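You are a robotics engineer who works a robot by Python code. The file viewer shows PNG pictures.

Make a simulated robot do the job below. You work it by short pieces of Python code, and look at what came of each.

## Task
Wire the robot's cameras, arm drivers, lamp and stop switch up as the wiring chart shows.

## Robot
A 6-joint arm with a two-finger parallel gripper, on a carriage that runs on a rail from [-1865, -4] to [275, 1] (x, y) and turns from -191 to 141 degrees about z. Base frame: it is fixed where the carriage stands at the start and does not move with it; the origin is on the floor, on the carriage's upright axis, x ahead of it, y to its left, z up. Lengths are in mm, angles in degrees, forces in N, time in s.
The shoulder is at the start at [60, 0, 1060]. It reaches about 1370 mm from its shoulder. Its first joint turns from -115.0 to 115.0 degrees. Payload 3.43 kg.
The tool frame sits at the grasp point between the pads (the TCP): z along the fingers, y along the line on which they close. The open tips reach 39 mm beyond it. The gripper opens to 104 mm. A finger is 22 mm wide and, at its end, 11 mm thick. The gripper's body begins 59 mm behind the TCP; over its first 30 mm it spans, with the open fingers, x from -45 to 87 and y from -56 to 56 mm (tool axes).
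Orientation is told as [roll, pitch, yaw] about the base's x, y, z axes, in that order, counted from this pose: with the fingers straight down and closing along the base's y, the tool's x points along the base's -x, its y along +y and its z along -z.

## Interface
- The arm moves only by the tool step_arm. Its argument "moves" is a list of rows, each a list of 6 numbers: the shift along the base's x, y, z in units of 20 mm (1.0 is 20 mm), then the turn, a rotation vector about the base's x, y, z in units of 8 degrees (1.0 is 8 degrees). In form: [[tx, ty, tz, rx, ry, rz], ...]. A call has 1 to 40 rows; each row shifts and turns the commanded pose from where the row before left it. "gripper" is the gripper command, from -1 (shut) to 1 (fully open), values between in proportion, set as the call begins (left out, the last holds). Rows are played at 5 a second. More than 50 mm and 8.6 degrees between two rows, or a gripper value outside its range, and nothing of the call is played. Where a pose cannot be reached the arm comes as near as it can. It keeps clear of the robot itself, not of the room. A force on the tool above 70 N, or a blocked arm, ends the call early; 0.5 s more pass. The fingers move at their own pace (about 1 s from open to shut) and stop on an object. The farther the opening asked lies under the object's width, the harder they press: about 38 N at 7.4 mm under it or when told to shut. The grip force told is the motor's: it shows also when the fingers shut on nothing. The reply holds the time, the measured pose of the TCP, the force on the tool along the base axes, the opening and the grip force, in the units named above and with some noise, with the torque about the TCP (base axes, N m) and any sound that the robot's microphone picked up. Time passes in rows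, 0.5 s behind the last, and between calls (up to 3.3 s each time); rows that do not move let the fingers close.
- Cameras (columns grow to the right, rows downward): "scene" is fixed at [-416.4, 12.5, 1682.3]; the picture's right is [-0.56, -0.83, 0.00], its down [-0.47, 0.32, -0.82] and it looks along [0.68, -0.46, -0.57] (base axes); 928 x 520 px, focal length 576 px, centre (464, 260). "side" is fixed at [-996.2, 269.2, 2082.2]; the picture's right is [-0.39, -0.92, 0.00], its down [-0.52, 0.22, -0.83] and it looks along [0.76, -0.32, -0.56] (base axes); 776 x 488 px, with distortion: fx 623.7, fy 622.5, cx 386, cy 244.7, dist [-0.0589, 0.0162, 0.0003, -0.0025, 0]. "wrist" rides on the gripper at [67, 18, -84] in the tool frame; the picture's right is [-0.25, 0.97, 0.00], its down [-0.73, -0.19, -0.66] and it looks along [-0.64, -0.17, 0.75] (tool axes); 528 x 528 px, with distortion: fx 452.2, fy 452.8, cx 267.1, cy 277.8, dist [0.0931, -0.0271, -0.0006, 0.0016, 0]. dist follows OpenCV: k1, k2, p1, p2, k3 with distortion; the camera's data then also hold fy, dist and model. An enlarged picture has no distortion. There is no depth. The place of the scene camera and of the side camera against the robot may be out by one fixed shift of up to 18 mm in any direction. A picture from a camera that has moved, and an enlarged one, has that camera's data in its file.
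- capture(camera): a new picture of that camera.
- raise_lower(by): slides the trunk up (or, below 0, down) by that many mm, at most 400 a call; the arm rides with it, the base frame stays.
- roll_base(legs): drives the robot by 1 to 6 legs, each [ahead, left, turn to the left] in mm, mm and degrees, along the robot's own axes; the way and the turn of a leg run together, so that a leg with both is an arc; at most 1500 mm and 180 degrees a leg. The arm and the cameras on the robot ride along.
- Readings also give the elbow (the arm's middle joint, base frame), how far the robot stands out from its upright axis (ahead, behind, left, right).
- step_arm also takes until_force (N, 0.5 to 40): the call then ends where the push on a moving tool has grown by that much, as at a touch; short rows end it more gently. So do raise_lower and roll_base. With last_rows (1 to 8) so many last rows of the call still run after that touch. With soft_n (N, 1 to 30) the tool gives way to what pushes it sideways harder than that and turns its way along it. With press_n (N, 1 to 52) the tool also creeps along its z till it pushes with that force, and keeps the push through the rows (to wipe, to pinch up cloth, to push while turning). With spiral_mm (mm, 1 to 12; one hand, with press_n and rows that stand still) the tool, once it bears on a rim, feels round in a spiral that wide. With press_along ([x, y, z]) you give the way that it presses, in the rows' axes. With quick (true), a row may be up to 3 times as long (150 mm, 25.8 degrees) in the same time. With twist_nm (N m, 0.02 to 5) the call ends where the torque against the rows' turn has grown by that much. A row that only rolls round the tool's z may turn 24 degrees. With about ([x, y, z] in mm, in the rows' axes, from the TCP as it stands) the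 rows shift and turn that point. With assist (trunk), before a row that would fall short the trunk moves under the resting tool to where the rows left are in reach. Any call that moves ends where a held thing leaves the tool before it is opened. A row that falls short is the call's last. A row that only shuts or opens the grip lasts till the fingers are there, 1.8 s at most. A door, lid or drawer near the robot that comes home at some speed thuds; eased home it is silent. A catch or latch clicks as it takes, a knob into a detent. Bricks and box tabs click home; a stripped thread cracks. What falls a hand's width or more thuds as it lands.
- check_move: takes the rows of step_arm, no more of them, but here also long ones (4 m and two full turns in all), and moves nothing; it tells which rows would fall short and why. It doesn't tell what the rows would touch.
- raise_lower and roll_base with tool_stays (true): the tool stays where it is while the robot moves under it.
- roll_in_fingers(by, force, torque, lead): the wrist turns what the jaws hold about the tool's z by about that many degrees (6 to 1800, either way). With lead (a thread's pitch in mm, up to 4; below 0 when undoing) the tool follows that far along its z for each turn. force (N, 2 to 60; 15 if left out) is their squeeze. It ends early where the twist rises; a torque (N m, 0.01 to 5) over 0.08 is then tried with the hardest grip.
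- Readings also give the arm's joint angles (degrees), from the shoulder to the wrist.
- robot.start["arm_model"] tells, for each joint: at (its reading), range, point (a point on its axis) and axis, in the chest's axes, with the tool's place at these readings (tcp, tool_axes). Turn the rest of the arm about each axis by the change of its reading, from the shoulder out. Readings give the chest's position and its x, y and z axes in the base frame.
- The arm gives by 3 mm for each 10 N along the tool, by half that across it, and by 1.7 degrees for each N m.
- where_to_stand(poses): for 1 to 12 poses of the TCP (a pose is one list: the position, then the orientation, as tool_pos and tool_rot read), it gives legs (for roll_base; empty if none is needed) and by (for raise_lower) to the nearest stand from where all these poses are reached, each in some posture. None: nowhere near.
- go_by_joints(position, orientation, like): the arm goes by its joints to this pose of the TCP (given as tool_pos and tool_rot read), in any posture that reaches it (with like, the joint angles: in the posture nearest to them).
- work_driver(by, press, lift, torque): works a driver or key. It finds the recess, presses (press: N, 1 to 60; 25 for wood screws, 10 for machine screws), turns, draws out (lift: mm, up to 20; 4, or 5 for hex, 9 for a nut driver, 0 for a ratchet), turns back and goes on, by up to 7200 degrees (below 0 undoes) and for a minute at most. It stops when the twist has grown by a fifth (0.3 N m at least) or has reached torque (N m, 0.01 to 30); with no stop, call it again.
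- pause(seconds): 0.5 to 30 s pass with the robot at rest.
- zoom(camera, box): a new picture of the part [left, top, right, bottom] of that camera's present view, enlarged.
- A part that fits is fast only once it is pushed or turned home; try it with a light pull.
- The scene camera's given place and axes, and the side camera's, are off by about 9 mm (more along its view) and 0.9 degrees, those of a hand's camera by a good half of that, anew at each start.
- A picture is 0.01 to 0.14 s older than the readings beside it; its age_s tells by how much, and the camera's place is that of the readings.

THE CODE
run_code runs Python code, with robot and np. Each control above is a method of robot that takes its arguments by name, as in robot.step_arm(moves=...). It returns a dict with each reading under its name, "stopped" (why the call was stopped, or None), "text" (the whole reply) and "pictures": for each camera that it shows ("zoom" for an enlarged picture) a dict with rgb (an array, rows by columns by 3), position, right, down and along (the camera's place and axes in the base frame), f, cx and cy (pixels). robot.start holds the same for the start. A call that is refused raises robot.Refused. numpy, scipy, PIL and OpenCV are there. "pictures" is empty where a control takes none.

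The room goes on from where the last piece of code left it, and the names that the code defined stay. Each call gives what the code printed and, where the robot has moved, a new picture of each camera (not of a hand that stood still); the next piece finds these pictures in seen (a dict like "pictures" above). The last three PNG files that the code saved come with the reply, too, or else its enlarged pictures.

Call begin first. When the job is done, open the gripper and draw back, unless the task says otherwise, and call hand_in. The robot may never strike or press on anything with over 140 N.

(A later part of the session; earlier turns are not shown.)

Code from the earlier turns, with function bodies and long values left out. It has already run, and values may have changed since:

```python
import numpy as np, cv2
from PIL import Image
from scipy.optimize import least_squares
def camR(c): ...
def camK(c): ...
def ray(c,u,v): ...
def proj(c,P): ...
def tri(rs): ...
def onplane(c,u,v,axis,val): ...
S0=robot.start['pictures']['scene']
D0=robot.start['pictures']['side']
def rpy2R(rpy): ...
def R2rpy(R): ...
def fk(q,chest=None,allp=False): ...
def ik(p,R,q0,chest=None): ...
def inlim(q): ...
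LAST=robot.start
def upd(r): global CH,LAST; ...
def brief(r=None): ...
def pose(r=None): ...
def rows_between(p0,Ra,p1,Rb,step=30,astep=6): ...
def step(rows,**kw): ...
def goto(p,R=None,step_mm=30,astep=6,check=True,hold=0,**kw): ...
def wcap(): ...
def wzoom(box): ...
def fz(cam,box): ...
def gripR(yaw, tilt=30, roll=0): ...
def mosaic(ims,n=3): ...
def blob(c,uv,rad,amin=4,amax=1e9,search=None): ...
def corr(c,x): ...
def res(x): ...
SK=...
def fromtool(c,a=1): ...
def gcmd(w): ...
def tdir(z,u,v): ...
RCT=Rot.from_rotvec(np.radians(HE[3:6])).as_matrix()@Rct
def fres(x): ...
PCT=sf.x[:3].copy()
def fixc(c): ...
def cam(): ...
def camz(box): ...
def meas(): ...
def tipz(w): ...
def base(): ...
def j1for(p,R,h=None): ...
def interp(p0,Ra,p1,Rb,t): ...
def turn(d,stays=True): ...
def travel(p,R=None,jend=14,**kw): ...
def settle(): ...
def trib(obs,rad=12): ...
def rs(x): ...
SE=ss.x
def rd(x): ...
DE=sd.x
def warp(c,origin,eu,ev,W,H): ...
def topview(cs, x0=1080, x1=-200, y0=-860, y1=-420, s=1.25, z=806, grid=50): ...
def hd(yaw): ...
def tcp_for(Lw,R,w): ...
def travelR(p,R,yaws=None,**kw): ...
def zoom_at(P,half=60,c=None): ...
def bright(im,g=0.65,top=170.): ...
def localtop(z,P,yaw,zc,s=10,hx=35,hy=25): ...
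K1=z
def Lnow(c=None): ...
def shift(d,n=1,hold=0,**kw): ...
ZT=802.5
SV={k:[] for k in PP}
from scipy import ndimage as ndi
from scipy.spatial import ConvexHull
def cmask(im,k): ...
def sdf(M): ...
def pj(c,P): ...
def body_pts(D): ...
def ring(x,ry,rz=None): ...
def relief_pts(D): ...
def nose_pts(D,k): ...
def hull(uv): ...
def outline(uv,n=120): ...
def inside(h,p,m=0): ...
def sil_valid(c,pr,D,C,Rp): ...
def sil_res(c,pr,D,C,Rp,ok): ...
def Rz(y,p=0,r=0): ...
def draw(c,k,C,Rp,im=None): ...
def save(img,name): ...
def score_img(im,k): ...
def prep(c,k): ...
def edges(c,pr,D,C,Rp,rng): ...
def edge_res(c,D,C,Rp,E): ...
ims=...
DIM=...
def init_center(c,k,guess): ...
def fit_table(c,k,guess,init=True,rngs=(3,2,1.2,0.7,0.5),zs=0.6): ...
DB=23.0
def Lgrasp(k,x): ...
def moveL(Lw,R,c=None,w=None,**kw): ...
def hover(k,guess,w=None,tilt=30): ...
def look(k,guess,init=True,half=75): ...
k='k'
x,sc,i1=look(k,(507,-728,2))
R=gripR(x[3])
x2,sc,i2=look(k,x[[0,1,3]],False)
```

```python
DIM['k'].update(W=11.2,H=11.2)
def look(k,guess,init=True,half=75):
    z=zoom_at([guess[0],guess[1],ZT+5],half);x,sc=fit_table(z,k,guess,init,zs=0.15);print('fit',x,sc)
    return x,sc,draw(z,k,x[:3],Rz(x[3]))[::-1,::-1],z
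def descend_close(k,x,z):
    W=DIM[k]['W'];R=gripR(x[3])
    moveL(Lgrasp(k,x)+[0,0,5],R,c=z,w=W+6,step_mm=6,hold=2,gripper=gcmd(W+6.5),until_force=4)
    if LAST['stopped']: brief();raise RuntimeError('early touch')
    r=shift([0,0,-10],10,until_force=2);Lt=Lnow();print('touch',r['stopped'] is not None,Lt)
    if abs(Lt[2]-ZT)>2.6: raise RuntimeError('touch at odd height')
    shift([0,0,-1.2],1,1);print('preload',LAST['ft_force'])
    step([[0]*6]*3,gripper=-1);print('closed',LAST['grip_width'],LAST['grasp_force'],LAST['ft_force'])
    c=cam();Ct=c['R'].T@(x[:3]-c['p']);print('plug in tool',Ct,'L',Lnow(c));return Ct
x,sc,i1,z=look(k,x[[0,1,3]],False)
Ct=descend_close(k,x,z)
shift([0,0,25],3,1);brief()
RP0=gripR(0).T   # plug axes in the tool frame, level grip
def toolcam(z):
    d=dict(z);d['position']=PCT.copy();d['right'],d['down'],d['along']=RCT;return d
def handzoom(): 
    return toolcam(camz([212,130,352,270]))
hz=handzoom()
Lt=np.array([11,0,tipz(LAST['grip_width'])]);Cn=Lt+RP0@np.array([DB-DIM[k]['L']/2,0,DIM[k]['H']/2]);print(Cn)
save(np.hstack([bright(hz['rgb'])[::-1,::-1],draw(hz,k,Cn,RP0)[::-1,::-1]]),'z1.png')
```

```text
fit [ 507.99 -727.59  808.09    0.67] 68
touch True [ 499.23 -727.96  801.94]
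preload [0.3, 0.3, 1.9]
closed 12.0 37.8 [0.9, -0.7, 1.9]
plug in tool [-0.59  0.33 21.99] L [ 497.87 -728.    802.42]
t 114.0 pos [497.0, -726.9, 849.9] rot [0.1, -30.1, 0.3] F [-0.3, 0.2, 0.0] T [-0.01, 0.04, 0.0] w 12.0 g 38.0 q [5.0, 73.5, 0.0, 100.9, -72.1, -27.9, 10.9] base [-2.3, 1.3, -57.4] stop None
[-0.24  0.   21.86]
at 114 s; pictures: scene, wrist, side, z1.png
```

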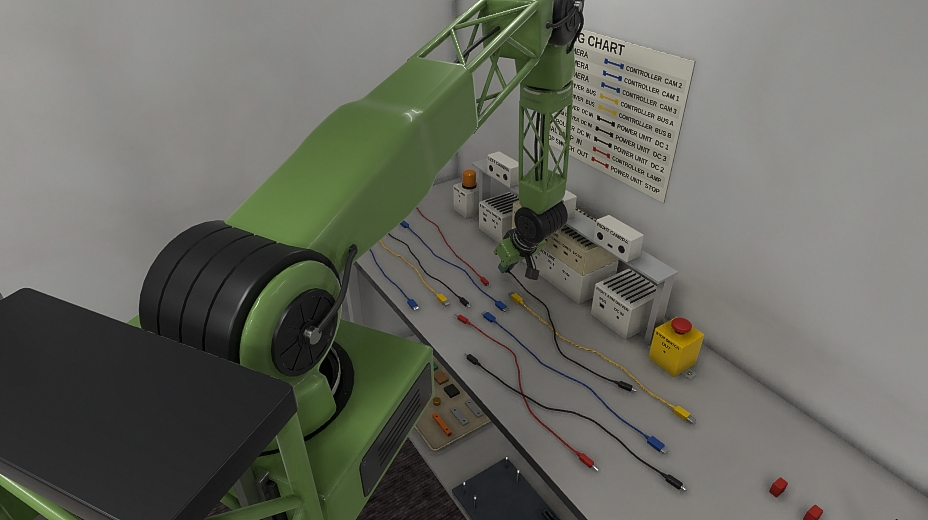

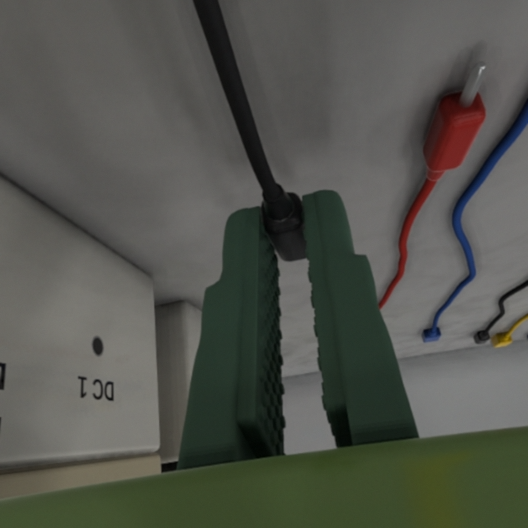

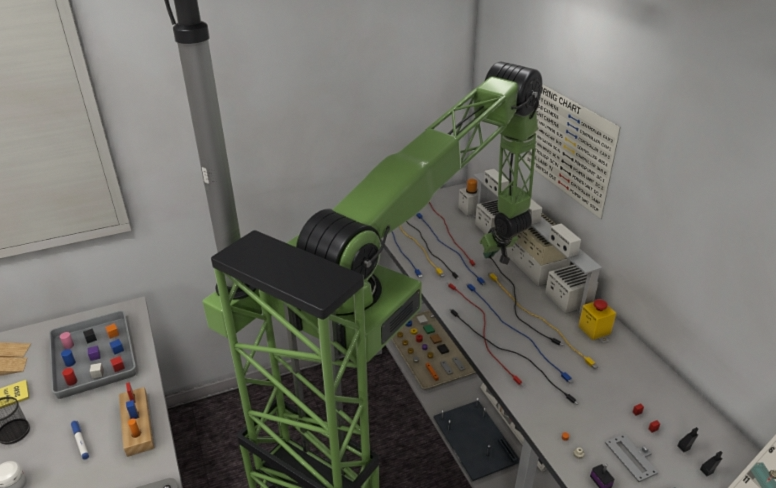

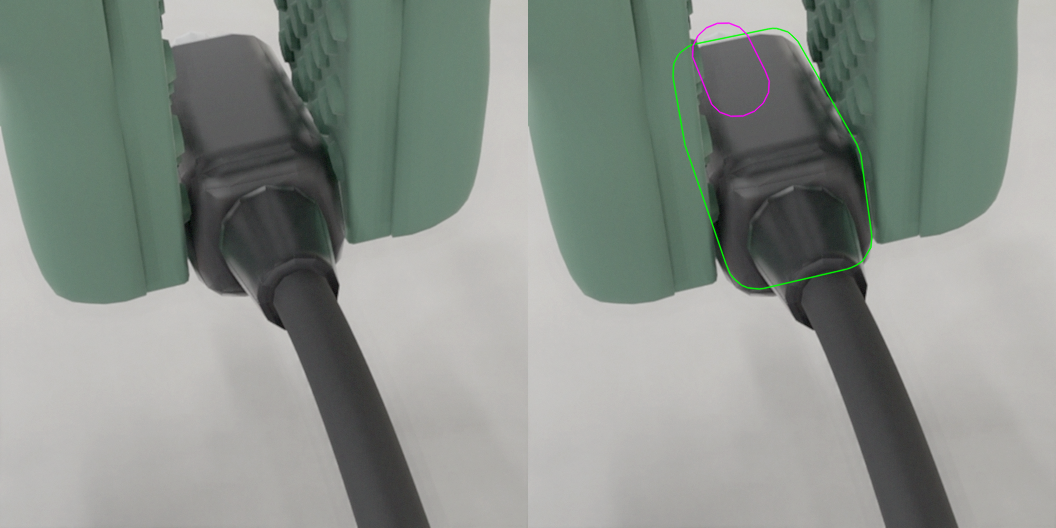

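```python
DIM['k'].update(W=12,H=12,r=2.8)
def fit_hand(k,Ct0,rngs=(2,1.2,0.7,0.5),p0=0):
    hz=toolcam(camz([205,135,365,295]));pr=prep(hz,k);D=DIM[k]
    def un(x): return np.array([Ct0[0],0.15,Ct0[2]])+RP0@np.array([x[0],x[3],x[1]]),RP0@Rz(0,x[2])
    x=np.array([0,0,p0,0.])
    for rng in rngs:
        E=edges(hz,pr,D,*un(x),rng)
        s_=least_squares(lambda x:np.r_[edge_res(hz,D,*un(x),E),x[0]/1.0*0.6,x[1]/0.5*0.6,x[2]/4*0.6,x[3]/0.3],x,loss='soft_l1',f_scale=0.25);x=s_.x
    C,Rp=un(x);print('hand fit d(along,up,pitch,y)',x,'n',len(E[0]),int((np.abs(s_.fun[:-4])<0.25).sum()))
    return C,Rp,draw(hz,k,C,Rp)[::-1,::-1]
HELD={}
def sethold(k,C,Rp): HELD.update(k=k,C=C,R=Rp,tip=C+Rp@np.array([DIM[k]['L']/2+DIM[k]['N'],0,0]))
YAW=-90.3
def plugR(yaw=YAW,pitch=0,roll=0): return Rz(yaw,pitch,roll)@HELD['R'].T
def tipnow(c=None):
    c=c or cam();return c['p']+c['R']@HELD['tip']
def movetip(P,R=None,c=None,fn=None,**kw):
    c=c or cam();R=plugR() if R is None else R;p0,Ra=pose()
    return (fn or goto)(p0+(np.array(P,float)-R@HELD['tip'])-c['p'],R@c['R'].T@Ra,**kw)
def sock_meas(name,c=None,half=44):
    P=SK[name];z=zoom_at(P,half,c);sc=z['f']/((P-z['position'])@z['along']);uv=proj(z,P)
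    rect=name in ('BUSA','BUSB','LBUS','RBUS','CAM1','CAM2','CAM3','HEAD','LCAM','RCAM')
    g=cv2.GaussianBlur(z['rgb'],(0,0),1).astype(float);m=g.max(2);G=cv2.morphologyEx(cmask(z['rgb'],'g').astype(np.uint8),cv2.MORPH_OPEN,np.ones((9,9)))>0
    bg=np.percentile(m[~G],65);M=((m<0.5*bg)&~G).astype(np.uint8);M=cv2.morphologyEx(M,cv2.MORPH_CLOSE,np.ones((5,5)));n=int(sc*2)|1
    M=cv2.morphologyEx(M,cv2.MORPH_OPEN,cv2.getStructuringElement(cv2.MORPH_RECT if 0 else cv2.MORPH_ELLIPSE,(n,n)))
    nn,lab,st,cen=cv2.connectedComponentsWithStats(M)
    i=1+int(np.argmin(np.linalg.norm(cen[1:]-uv,axis=1)));vv,uu=np.nonzero(lab==i)
    Q=np.array([onplane(z,u,v,1,P[1]) for u,v in hull(np.c_[uu,vv].astype(float))]);size=Q.max(0)-Q.min(0);Pm=(Q.max(0)+Q.min(0))/2
    o=z['position'];d=(Pm-o)/np.linalg.norm(Pm-o)
    w=np.array([0,1/2.2,1/1.0])**2;t=((P-Pm)*d*w).sum()/(d*d*w).sum();Pf=Pm+d*t
    im=bright(z['rgb']).copy();cv2.drawMarker(im,tuple(int(round(a)) for a in proj(z,Pm)),(255,0,255),0,30,1)
    print(name,'on plane',Pm,'size',size[[0,2]],'fused',Pf,'prior',P)
    return Pf,z,im[::-1,::-1]
C,Rp,i1=fit_hand('k',Cn+RP0@[0,0,0.3]);sethold('k',C,Rp)
name='DC3'
movetip([500,-725,860],plugR(-20),fn=travel);movetip([440,-750,858],plugR(-80),fn=travel)
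movetip(SK[name]+[7,20,0],fn=travel,hold=2,jend=12);brief()
C,Rp,i2=fit_hand('k',C)
Pf,z,i3=sock_meas(name);print(tipnow(z))
save(np.hstack([i1,i2,i3]),'z1.png')
```

```text
hand fit d(along,up,pitch,y) [-0.2  -0.54 -2.09  0.03] n 22 20
t 118.8 pos [436.0, -751.1, 865.0] rot [-0.1, -32.4, -89.8] F [0.0, -0.3, -0.1] T [0.0, -0.02, 0.01] w 12.0 g 37.5 q [-1.8, 72.1, 0.0, 108.6, 34.0, -33.0, 0.6] base [-2.3, 1.3, -57.4] stop None
hand fit d(along,up,pitch,y) [ 0.06 -0.04 -2.12  0.01] n 21 19
DC3 on plane [ 426.78 -807.58  848.55] size [6.53 6.46] fused [ 426.65 -808.59  848.22] prior [ 426.62 -807.58  847.57]
[ 433.32 -786.85  847.87]
at 119 s; pictures: scene, wrist, side, z1.png
```

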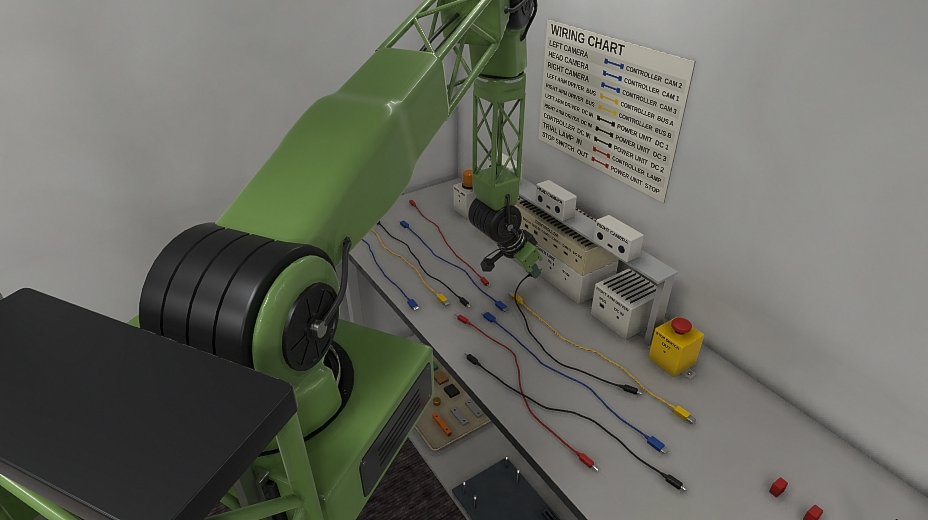

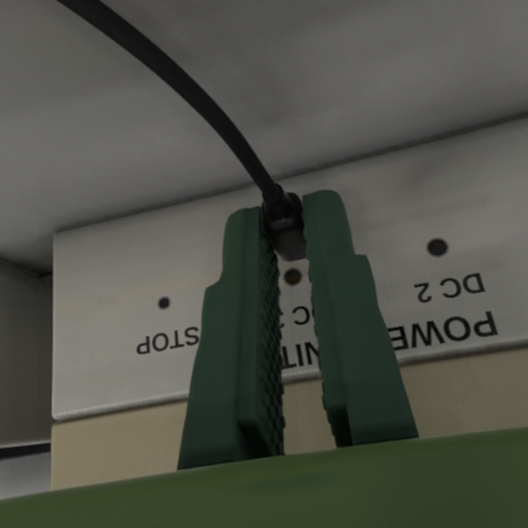

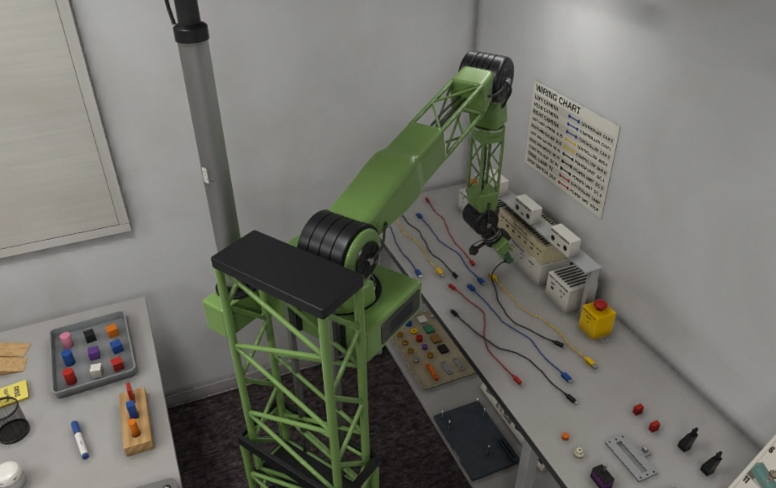

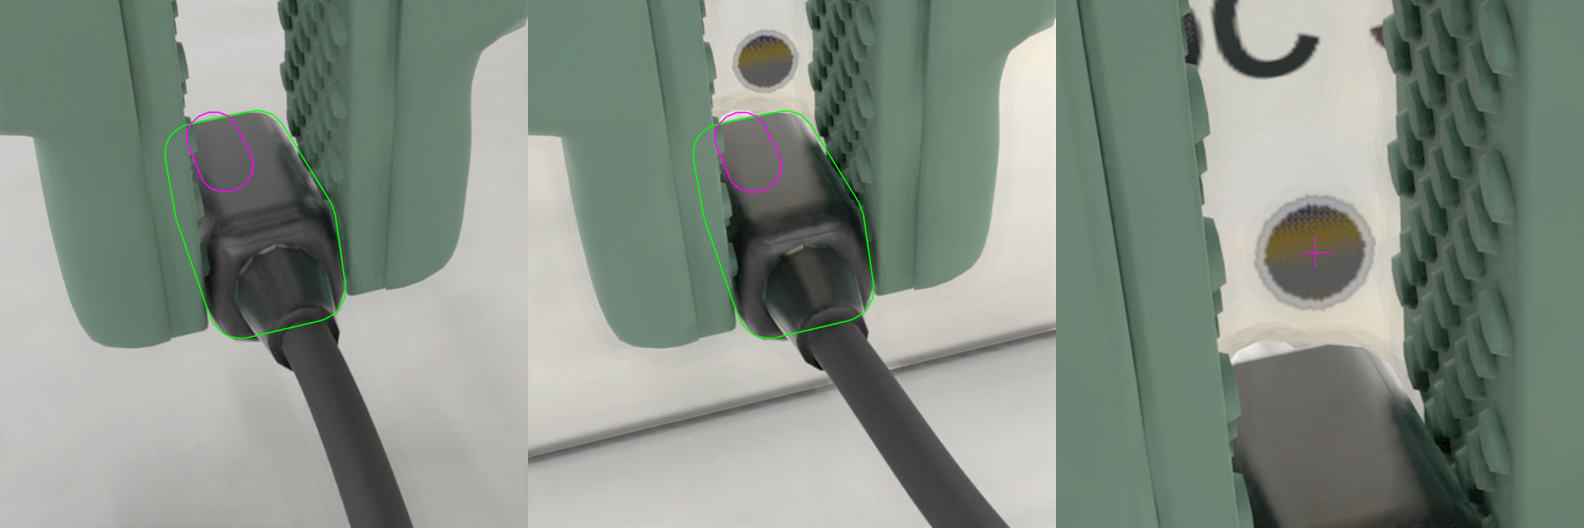

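```python
AXN=hd(YAW)
sethold('k',C+RP0@[0,0,-0.15],RP0@Rz(0,-1))
movetip(Pf-AXN*5,c=z,hold=2,step_mm=8);brief();t0=tipnow();print('tip-socket',t0-Pf)
r=shift(AXN*18,18,until_force=5);print(r['text']);print('tip-socket',tipnow()-Pf)
```

```text
t 119.9 pos [428.5, -768.1, 865.4] rot [0.3, -31.0, -90.5] F [0.3, -0.4, 0.1] T [0.01, 0.0, 0.03] w 12.0 g 38.1 q [-0.4, 71.8, 0.0, 107.1, 34.1, -30.0, -0.7] base [-2.3, 1.3, -57.4] stop None
tip-socket [1.37 4.94 0.43]
time: 122.6
tool_pos: [428.8, -777.3, 865.0]
tool_rot: [0.3, -30.6, -90.3]
ft_force: [1.7, 0.8, -0.9]
torque: [0.04, -0.03, 0.02]
grip_width: 12.0
grasp_force: 38.4
joint angles: [0.1, 71.9, 0.0, 106.0, 34.3, -28.9, -1.7]
elbow: [396.3, -615.5, 1510.4]
joints allow a turn about the tool's z of: [170.0, -170.0]
trunk travel left (down, up): [-952.0, 38.0]
robot x, y, heading: [-2.3, 1.3, -57.4]
stands out: [911.0, 1243.0, 498.0, 1837.0]
chest position: [-0.5, 1.1, 1337.0]
chest axes: [[0.541, -0.841, 0.0], [0.841, 0.541, 0.0], [0.0, 0.0, 1.0]]
stopped in row 11: the force on the tool changed by as much as was asked; the commanded pose now lies on the row's line, as far along as the tool got
tip-socket [ 0.87 -3.19 -1.87]
at 123 s; pictures: scene, wrist, side
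```

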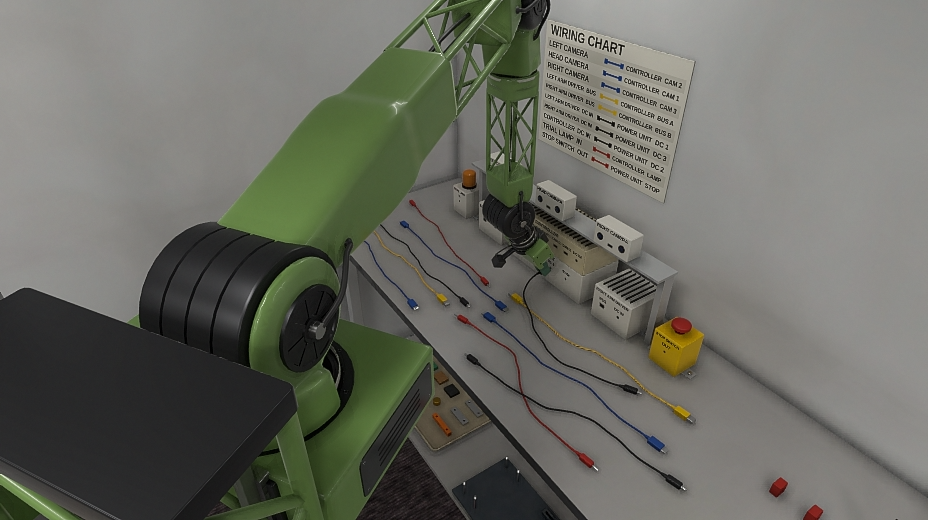

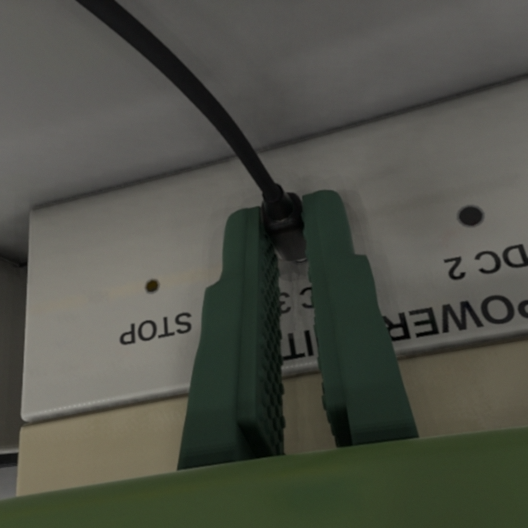

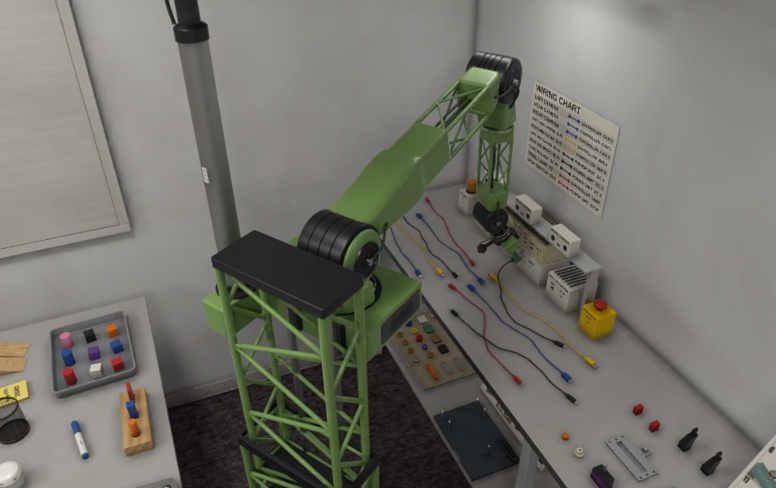

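```python
def extra(r): return [l for l in r['text'].split('\n') if not any(l.startswith(p) for p in ('time','tool_','ft_force','torque','grip_w','grasp_','joint','elbow','trunk','robot x','stands','chest'))]
for i in range(14):
    r=shift(AXN*1.0,1,1);print(i+1,tipnow()-Pf,r['tool_pos'],r['ft_force'],r['torque'],extra(r))
    if r['ft_force'][1]>22: break
hz=handzoom();save(bright(hz['rgb'])[::-1,::-1],'z1.png')
def szoom(P,half=45,camn='scene'):
    c0,E=(S0,SE) if camn=='scene' else (D0,DE);u,v=proj(corr(c0,E),P);return corr(fz(camn,[u-half*1.7,v-half,u+half*1.7,v+half]),E)
save(bright(szoom(Pf)['rgb'],0.8,200),'z2.png')
```

```text
1 [ 1.54 -3.18 -1.  ] [429.1, -777.2, 864.9] [2.4, 2.0, -3.0] [0.15, 0.0, 0.1] []
2 [ 0.93 -3.01 -1.44] [429.2, -777.3, 865.0] [0.1, 5.1, -2.9] [0.17, -0.03, 0.04] []
3 [ 1.01 -3.26 -1.43] [429.1, -777.5, 865.0] [0.8, 5.2, -3.1] [0.18, -0.04, 0.07] []
4 [-0.18 -3.96 -0.75] [430.1, -778.6, 865.1] [0.9, 6.2, -3.0] [0.18, -0.01, 0.08] []
5 [-0.19 -4.39 -0.73] [430.1, -779.1, 865.2] [1.4, 8.9, -2.0] [0.22, -0.02, 0.05] []
6 [-0.54 -5.49 -1.51] [429.1, -778.5, 864.6] [1.2, 9.2, -0.5] [0.17, -0.02, 0.03] []
7 [-0.51 -5.96 -1.56] [429.0, -780.6, 864.5] [1.0, 11.1, -0.1] [0.2, -0.02, 0.06] []
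8 [ 0.7  -6.97 -0.96] [430.2, -781.3, 864.2] [1.4, 8.3, -0.3] [0.19, -0.03, 0.06] []
9 [ 1.12 -8.01 -0.84] [428.8, -783.1, 865.2] [1.5, 8.1, -0.6] [0.19, -0.02, 0.01] ['heard: snap']
10 [  0.33 -10.77  -0.93] [428.8, -783.7, 865.3] [2.1, 9.0, -1.4] [0.2, -0.02, 0.08] []
11 [  0.35 -10.78  -0.96] [428.9, -783.8, 865.4] [0.9, 10.7, -0.7] [0.22, -0.03, 0.09] []
12 [ 1.55 -9.8  -0.15] [428.9, -783.9, 865.5] [0.3, 13.2, -3.2] [0.41, 0.04, 0.05] []
13 [  1.51 -10.48  -0.64] [428.8, -784.0, 865.6] [1.9, 15.6, -2.6] [0.42, -0.02, 0.1] []
14 [  1.55 -10.48  -0.72] [428.9, -784.0, 865.6] [0.8, 18.6, -3.0] [0.45, 0.0, 0.1] []
at 130 s; pictures: scene, wrist, side, z1.png, z2.png
```

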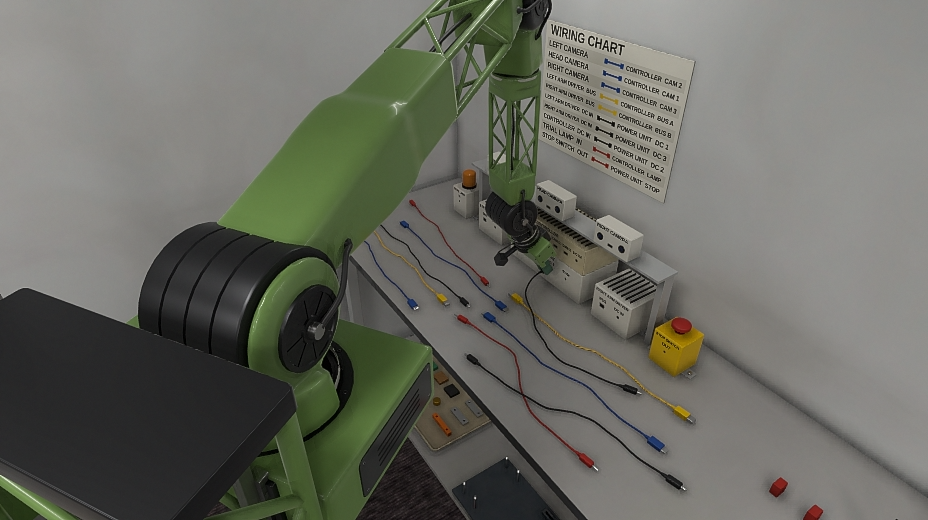

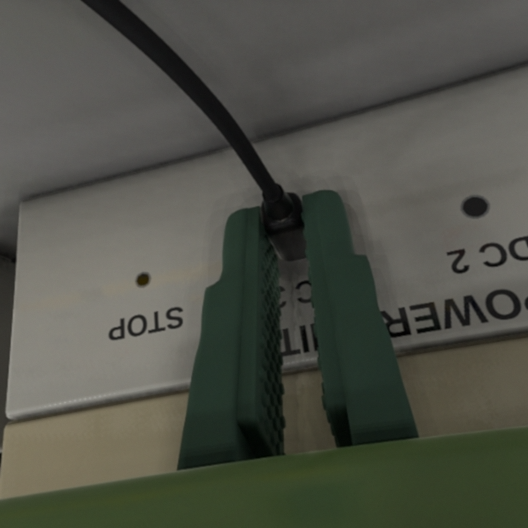

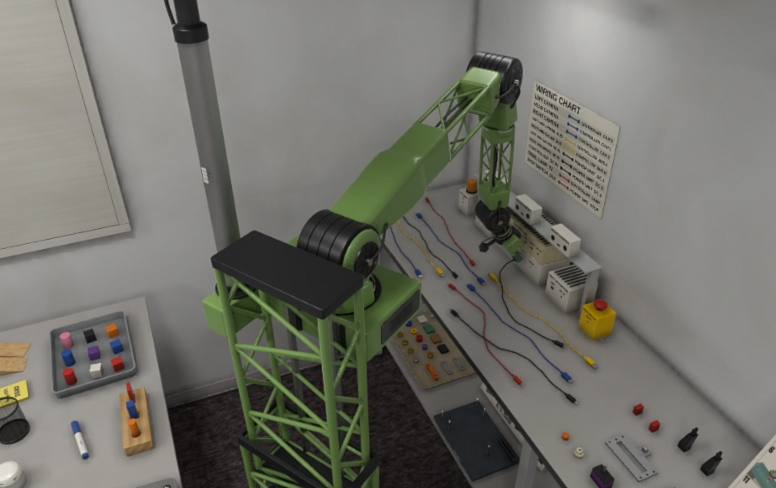

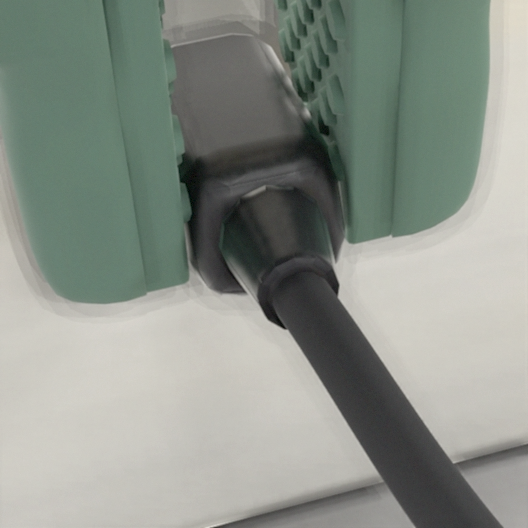

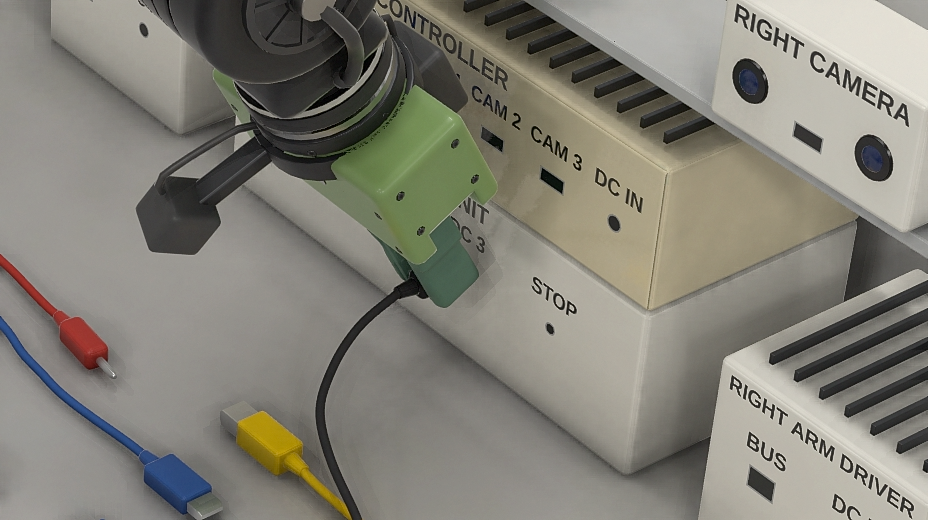

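```python
def fy(): return float(-np.array(LAST['ft_force'])@AXN)
def ease(target=0.0,tol=1.2):
    for i in range(8):
        f=fy()
        if abs(f-target)<tol: break
        shift(AXN*np.clip((target-f)/3.6,-4,1.5),1,2)
    return fy()
def release(k,pull=True):
    y0=LAST['tool_pos'][1];ease(0)
    if pull:
        f=ease(-3,0.9);print('pull test',round(f,1),'N, moved',round(LAST['tool_pos'][1]-y0,1),extra(LAST));ease(10,2);ease(0.5,1.5)
    step([[0]*6]*3,gripper=gcmd(DIM[k]['W']+6));print('open',LAST['grip_width'],LAST['ft_force'])
    R=pose()[1];shift(-R[:,2]*16+[0,0,6],3,0);shift([0,25,25],2,1);print('back',LAST['ft_force'],extra(LAST))
release('k')
z=zoom_at(Pf+[0,10,0],80);save(bright(z['rgb'])[::-1,::-1],'z1.png')
save(bright(szoom(Pf)['rgb'],0.8,200),'z2.png')
```

```text
pull test -3.9 N, moved 0.4 ['mean force: [1.46, -3.18, -2.67]']
open 17.7 [0.7, 0.2, 0.2]
back [0.7, -0.4, 0.0] []
at 139 s; pictures: scene, wrist, side, z1.png, z2.png
```

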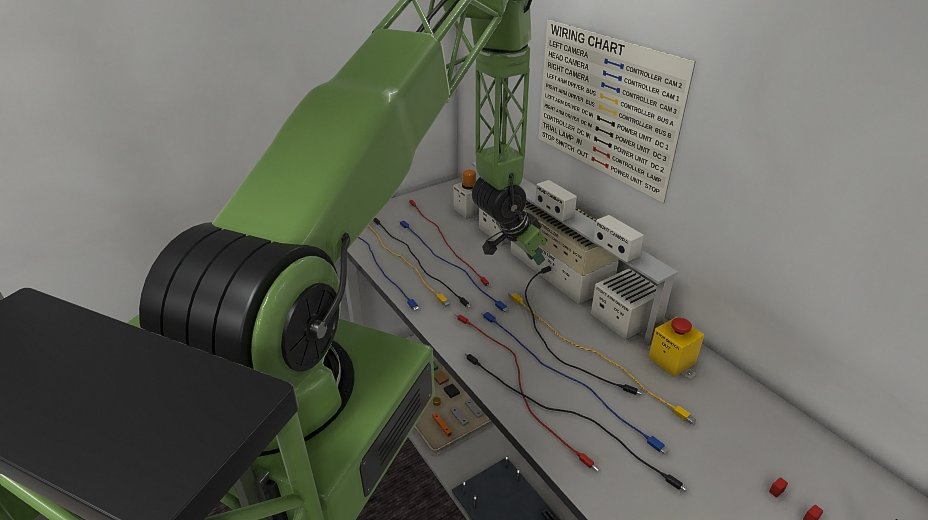

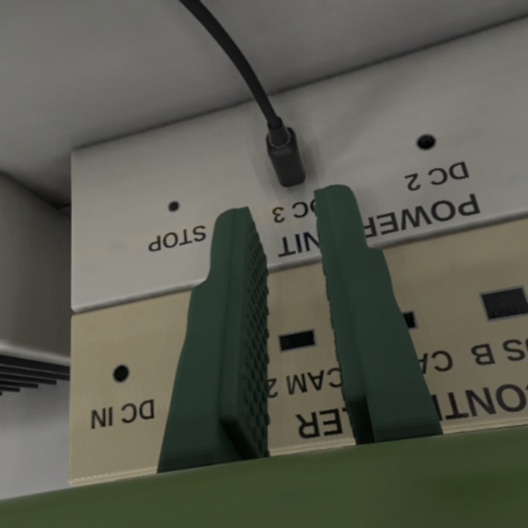

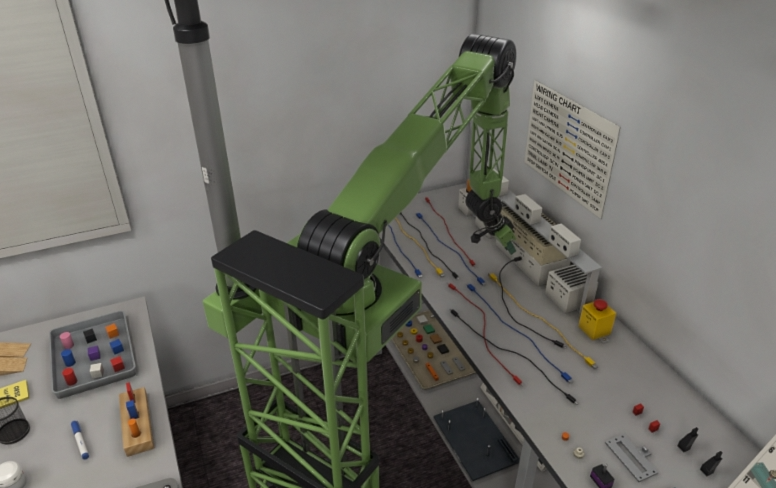

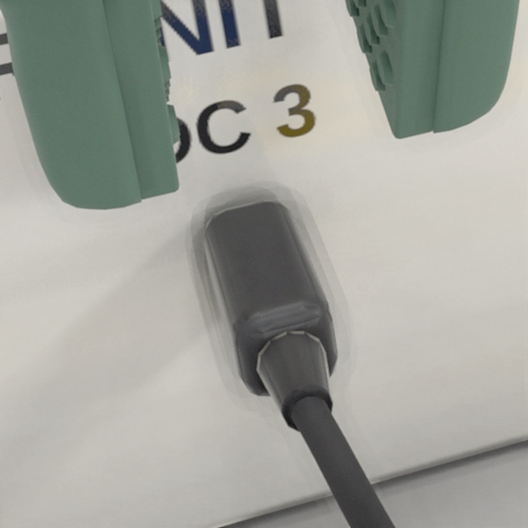

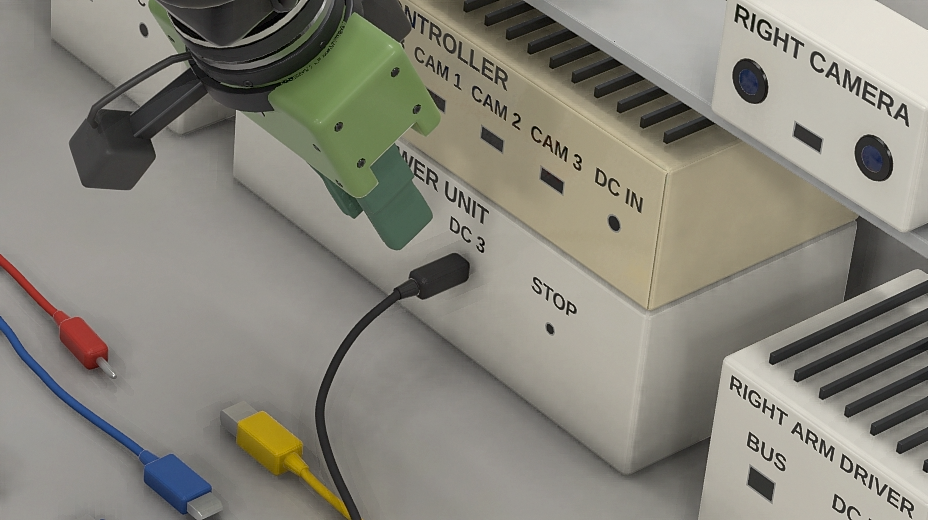

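```python
def scene_top(x0=1080,x1=-200,y0=-860,y1=-420,s=1.25,z=806,camn='scene'):
    c0,E=(S0,SE) if camn=='scene' else (D0,DE);cs=[corr(dict(robot.capture(camera=camn)['pictures'][camn]),E)]
    n=max(1,int(round((x0-x1)/330)));xs=np.linspace(x0,x1,n+1)
    for a,b in zip(xs[:-1],xs[1:]):
        uv=proj(corr(c0,E),[[a,y0,z],[a,y1,z],[b,y0,z],[b,y1,z]]);H,W=c0['rgb'].shape[:2]
        box=[max(0,uv[:,0].min()-3),max(0,uv[:,1].min()-3),min(W,uv[:,0].max()+3),min(H,uv[:,1].max()+3)]
        cs.append(corr(fz(camn,box),E))
    return topview(cs,x0,x1,y0,y1,s,z)
travel([480,-600,1050],gripR(-70),gripper=gcmd(24),jend=18);brief()
save(scene_top(700,-200,s=1.75),'z1.png')
```

```text
t 140.9 pos [478.3, -600.2, 1048.6] rot [-0.2, -30.5, -70.3] F [0.2, 0.2, -0.8] T [0.03, 0.0, -0.02] w 23.7 g 0.1 q [-9.8, 55.0, 0.0, 128.9, 20.7, -34.1, 2.5] base [-2.3, 1.3, -57.4] stop None
at 141 s; pictures: scene, wrist, side, z1.png
```

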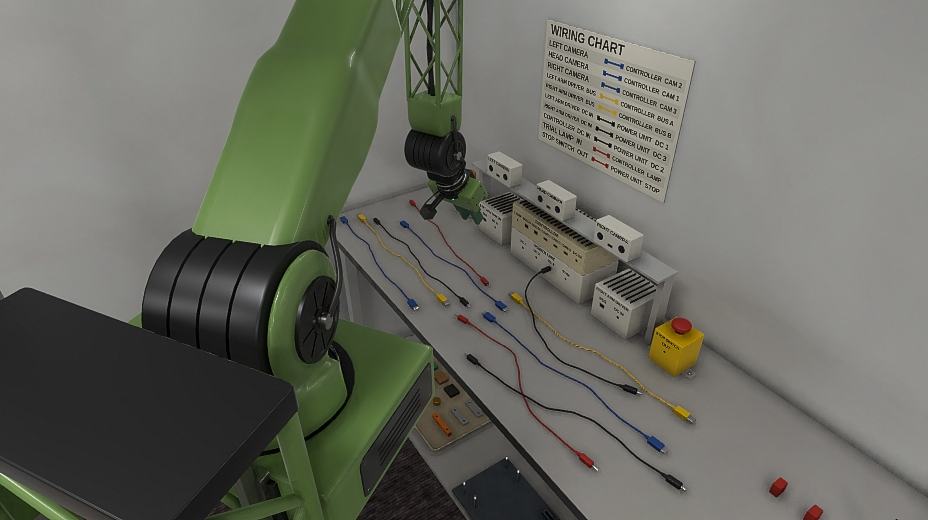

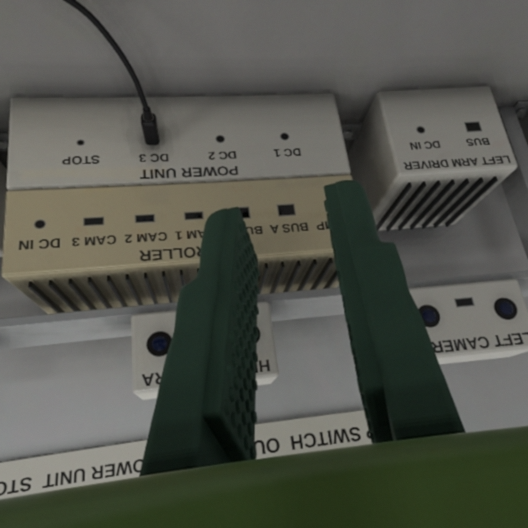

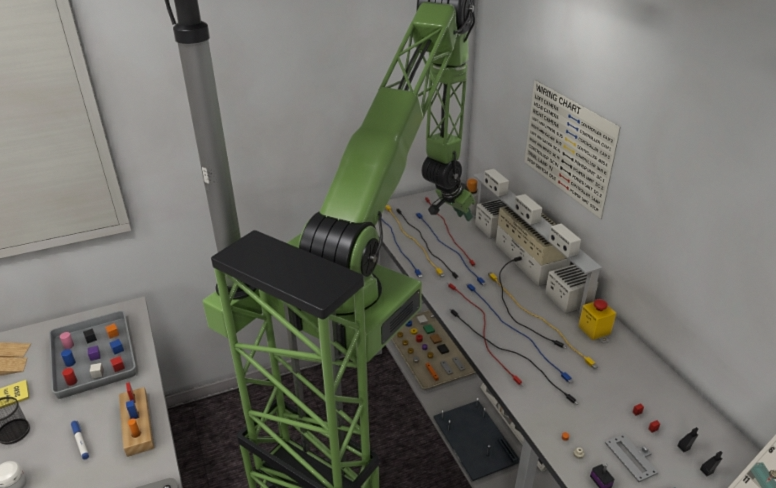

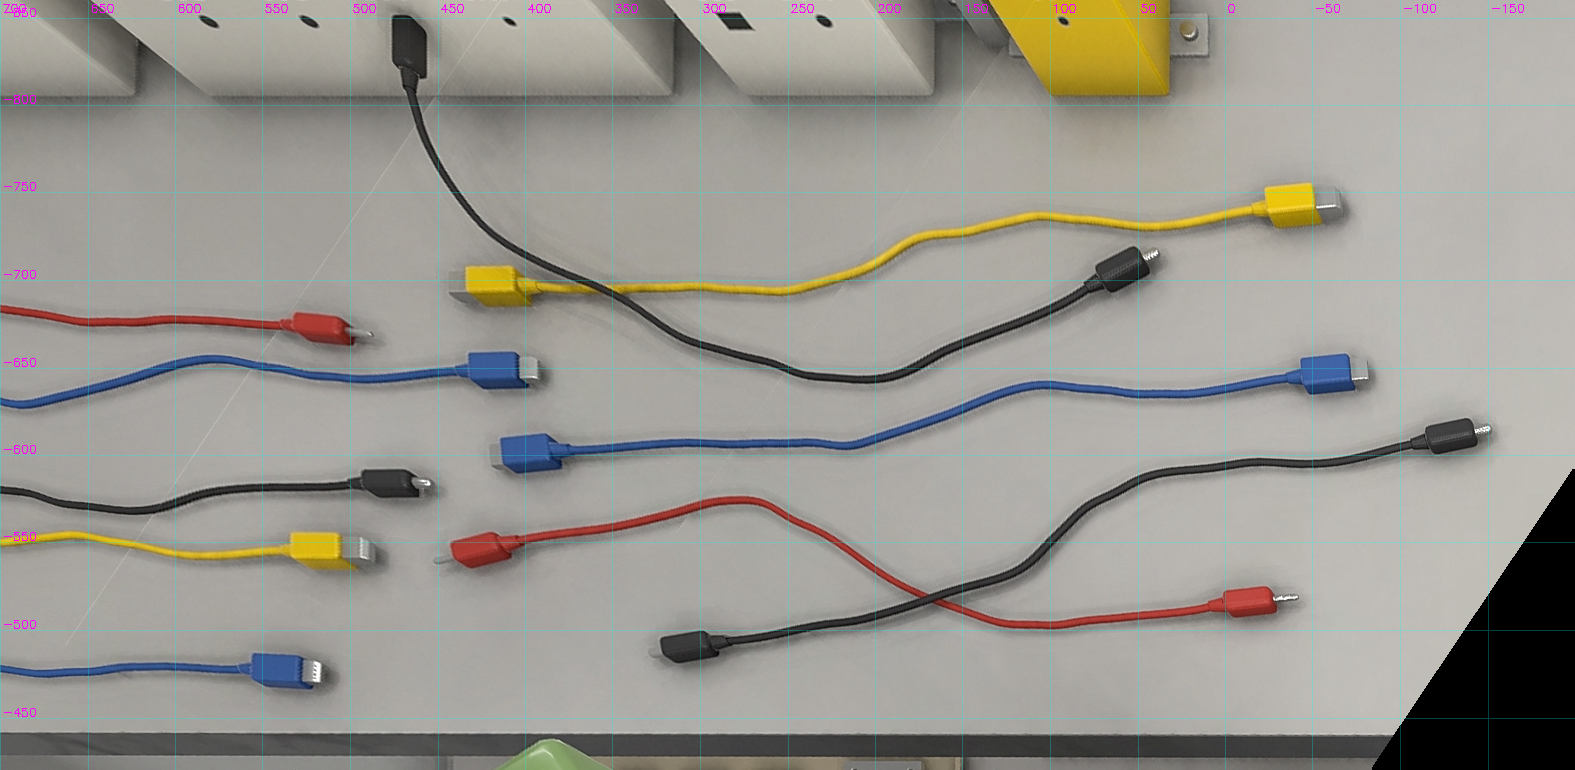

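```python
def aim(k,guess,w=None):
    hover(k,guess,w);x,sc,i1,z=look(k,guess)
    if sc<40: save(i1,'z1.png');raise RuntimeError('poor fit')
    R=gripR(x[3]);moveL(Lgrasp(k,x)+[0,0,DIM[k]['H']+7],R,c=z,hold=2)
    x2,sc,i2,z=look(k,x[[0,1,3]],False);x2[3]=(x[3]+x2[3])/2
    save(np.hstack([i1,i2]),'z1.png');return x2,z
travel([200,-600,960],gripR(-130));travel([-10,-660,920],gripR(-176));brief()
k='y';x,z=aim(k,(-38,-743,-177));brief()
```

```text
t 148.8 pos [-9.8, -660.4, 919.7] rot [-0.1, -29.8, -175.7] F [-0.3, -0.6, -1.3] T [0.01, 0.02, 0.0] w 23.7 g 0.0 q [4.4, 66.9, 0.0, 125.3, 73.2, -31.2, 23.8] base [-3.2, -0.5, -77.9] stop None
fit [ -36.55 -742.6   808.75 -173.95] 98
fit [ -38.92 -742.41  808.76 -173.66] 85
t 151.1 pos [-24.9, -742.1, 847.7] rot [0.1, -30.1, -174.5] F [0.7, 0.3, 0.7] T [0.01, -0.02, -0.02] w 26.6 g 0.0 q [6.4, 72.9, 0.0, 112.5, 81.0, -30.6, 10.8] base [-3.2, -0.5, -77.9] stop None
at 151 s; pictures: scene, wrist, side, z1.png
```

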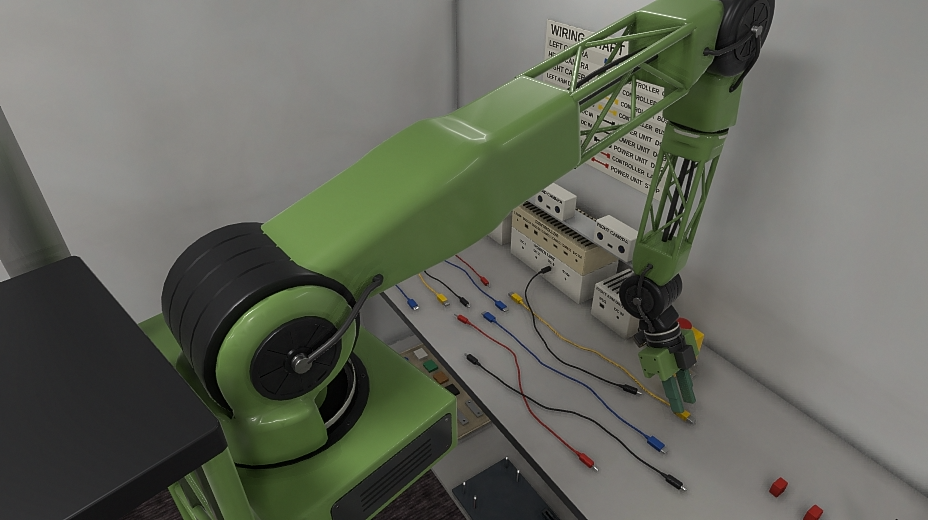

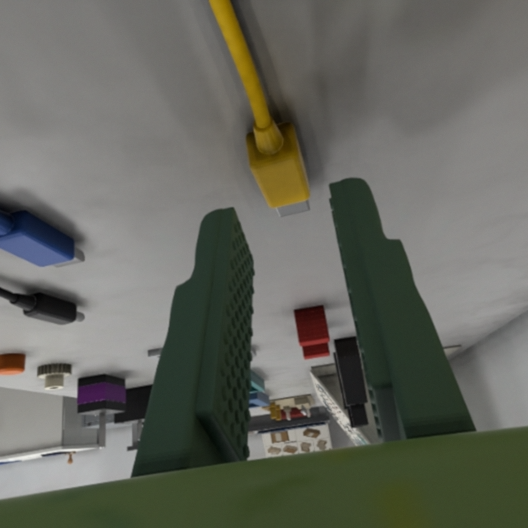

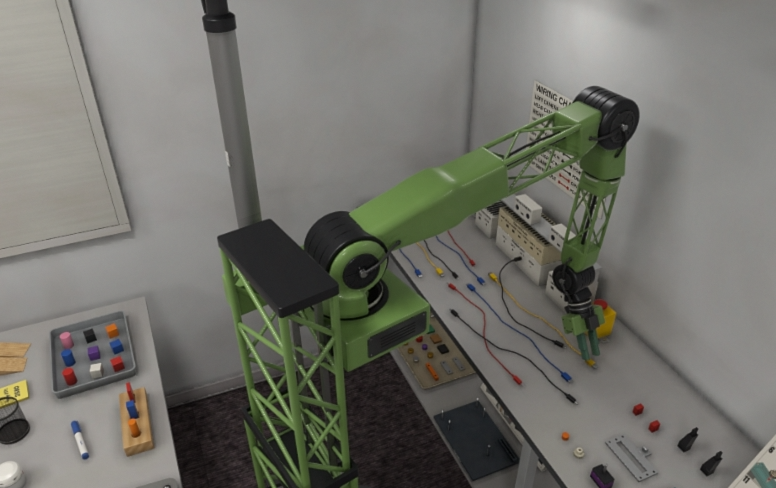

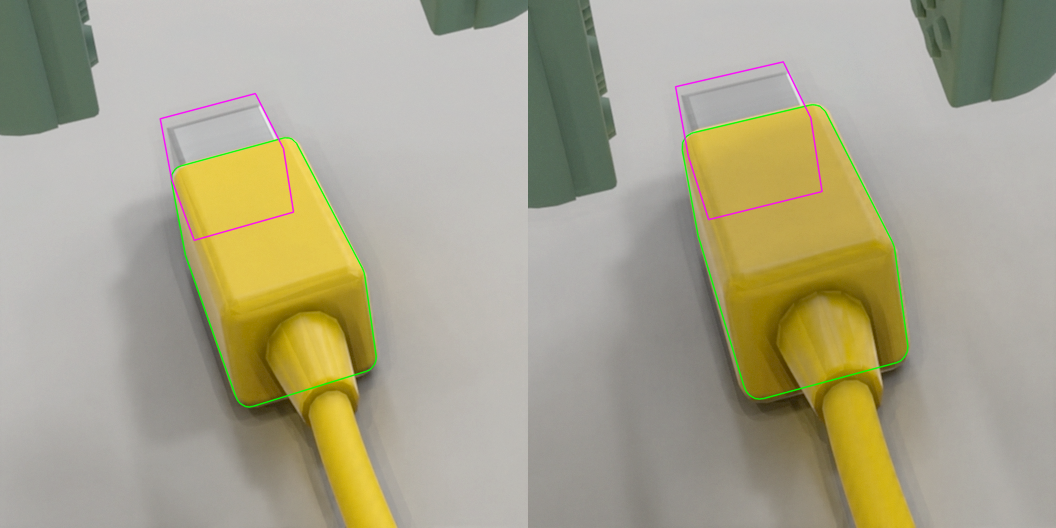

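```python
def grab(k,x,z,lift=25):
    Ct=descend_close(k,x,z);w=LAST['grip_width']
    if abs(w-DIM[k]['W'])>1.8: raise RuntimeError('odd width %s'%w)
    shift([0,0,lift],3,1)
    Cn=np.array([11,0,tipz(w)])+RP0@np.array([DB-DIM[k]['L']/2,0,DIM[k]['H']/2-0.2])
    C,Rp,im=fit_hand(k,Cn,rngs=(2.5,1.5,1,0.7,0.5));sethold(k,C,Rp);HELD['Cn']=Cn;print('held',C,'nominal',Cn,LAST['ft_force']);return im
x[0]+=0.8
i1=grab('y',x,z)
save(i1,'z1.png')
```

```text
touch True [ -29.2  -740.2   802.45]
preload [-0.6, 0.6, 2.9]
closed 15.2 37.8 [0.3, -0.1, 3.1]
plug in tool [-0.04  0.43 21.35] L [ -29.18 -741.    802.34]
hand fit d(along,up,pitch,y) [-0.94 -0.13  0.62 -0.02] n 46 45
held [ 0.62  0.13 21.58] nominal [-0.25  0.   21.94] [0.1, -0.4, -0.1]
at 157 s; pictures: scene, wrist, side, z1.png
```

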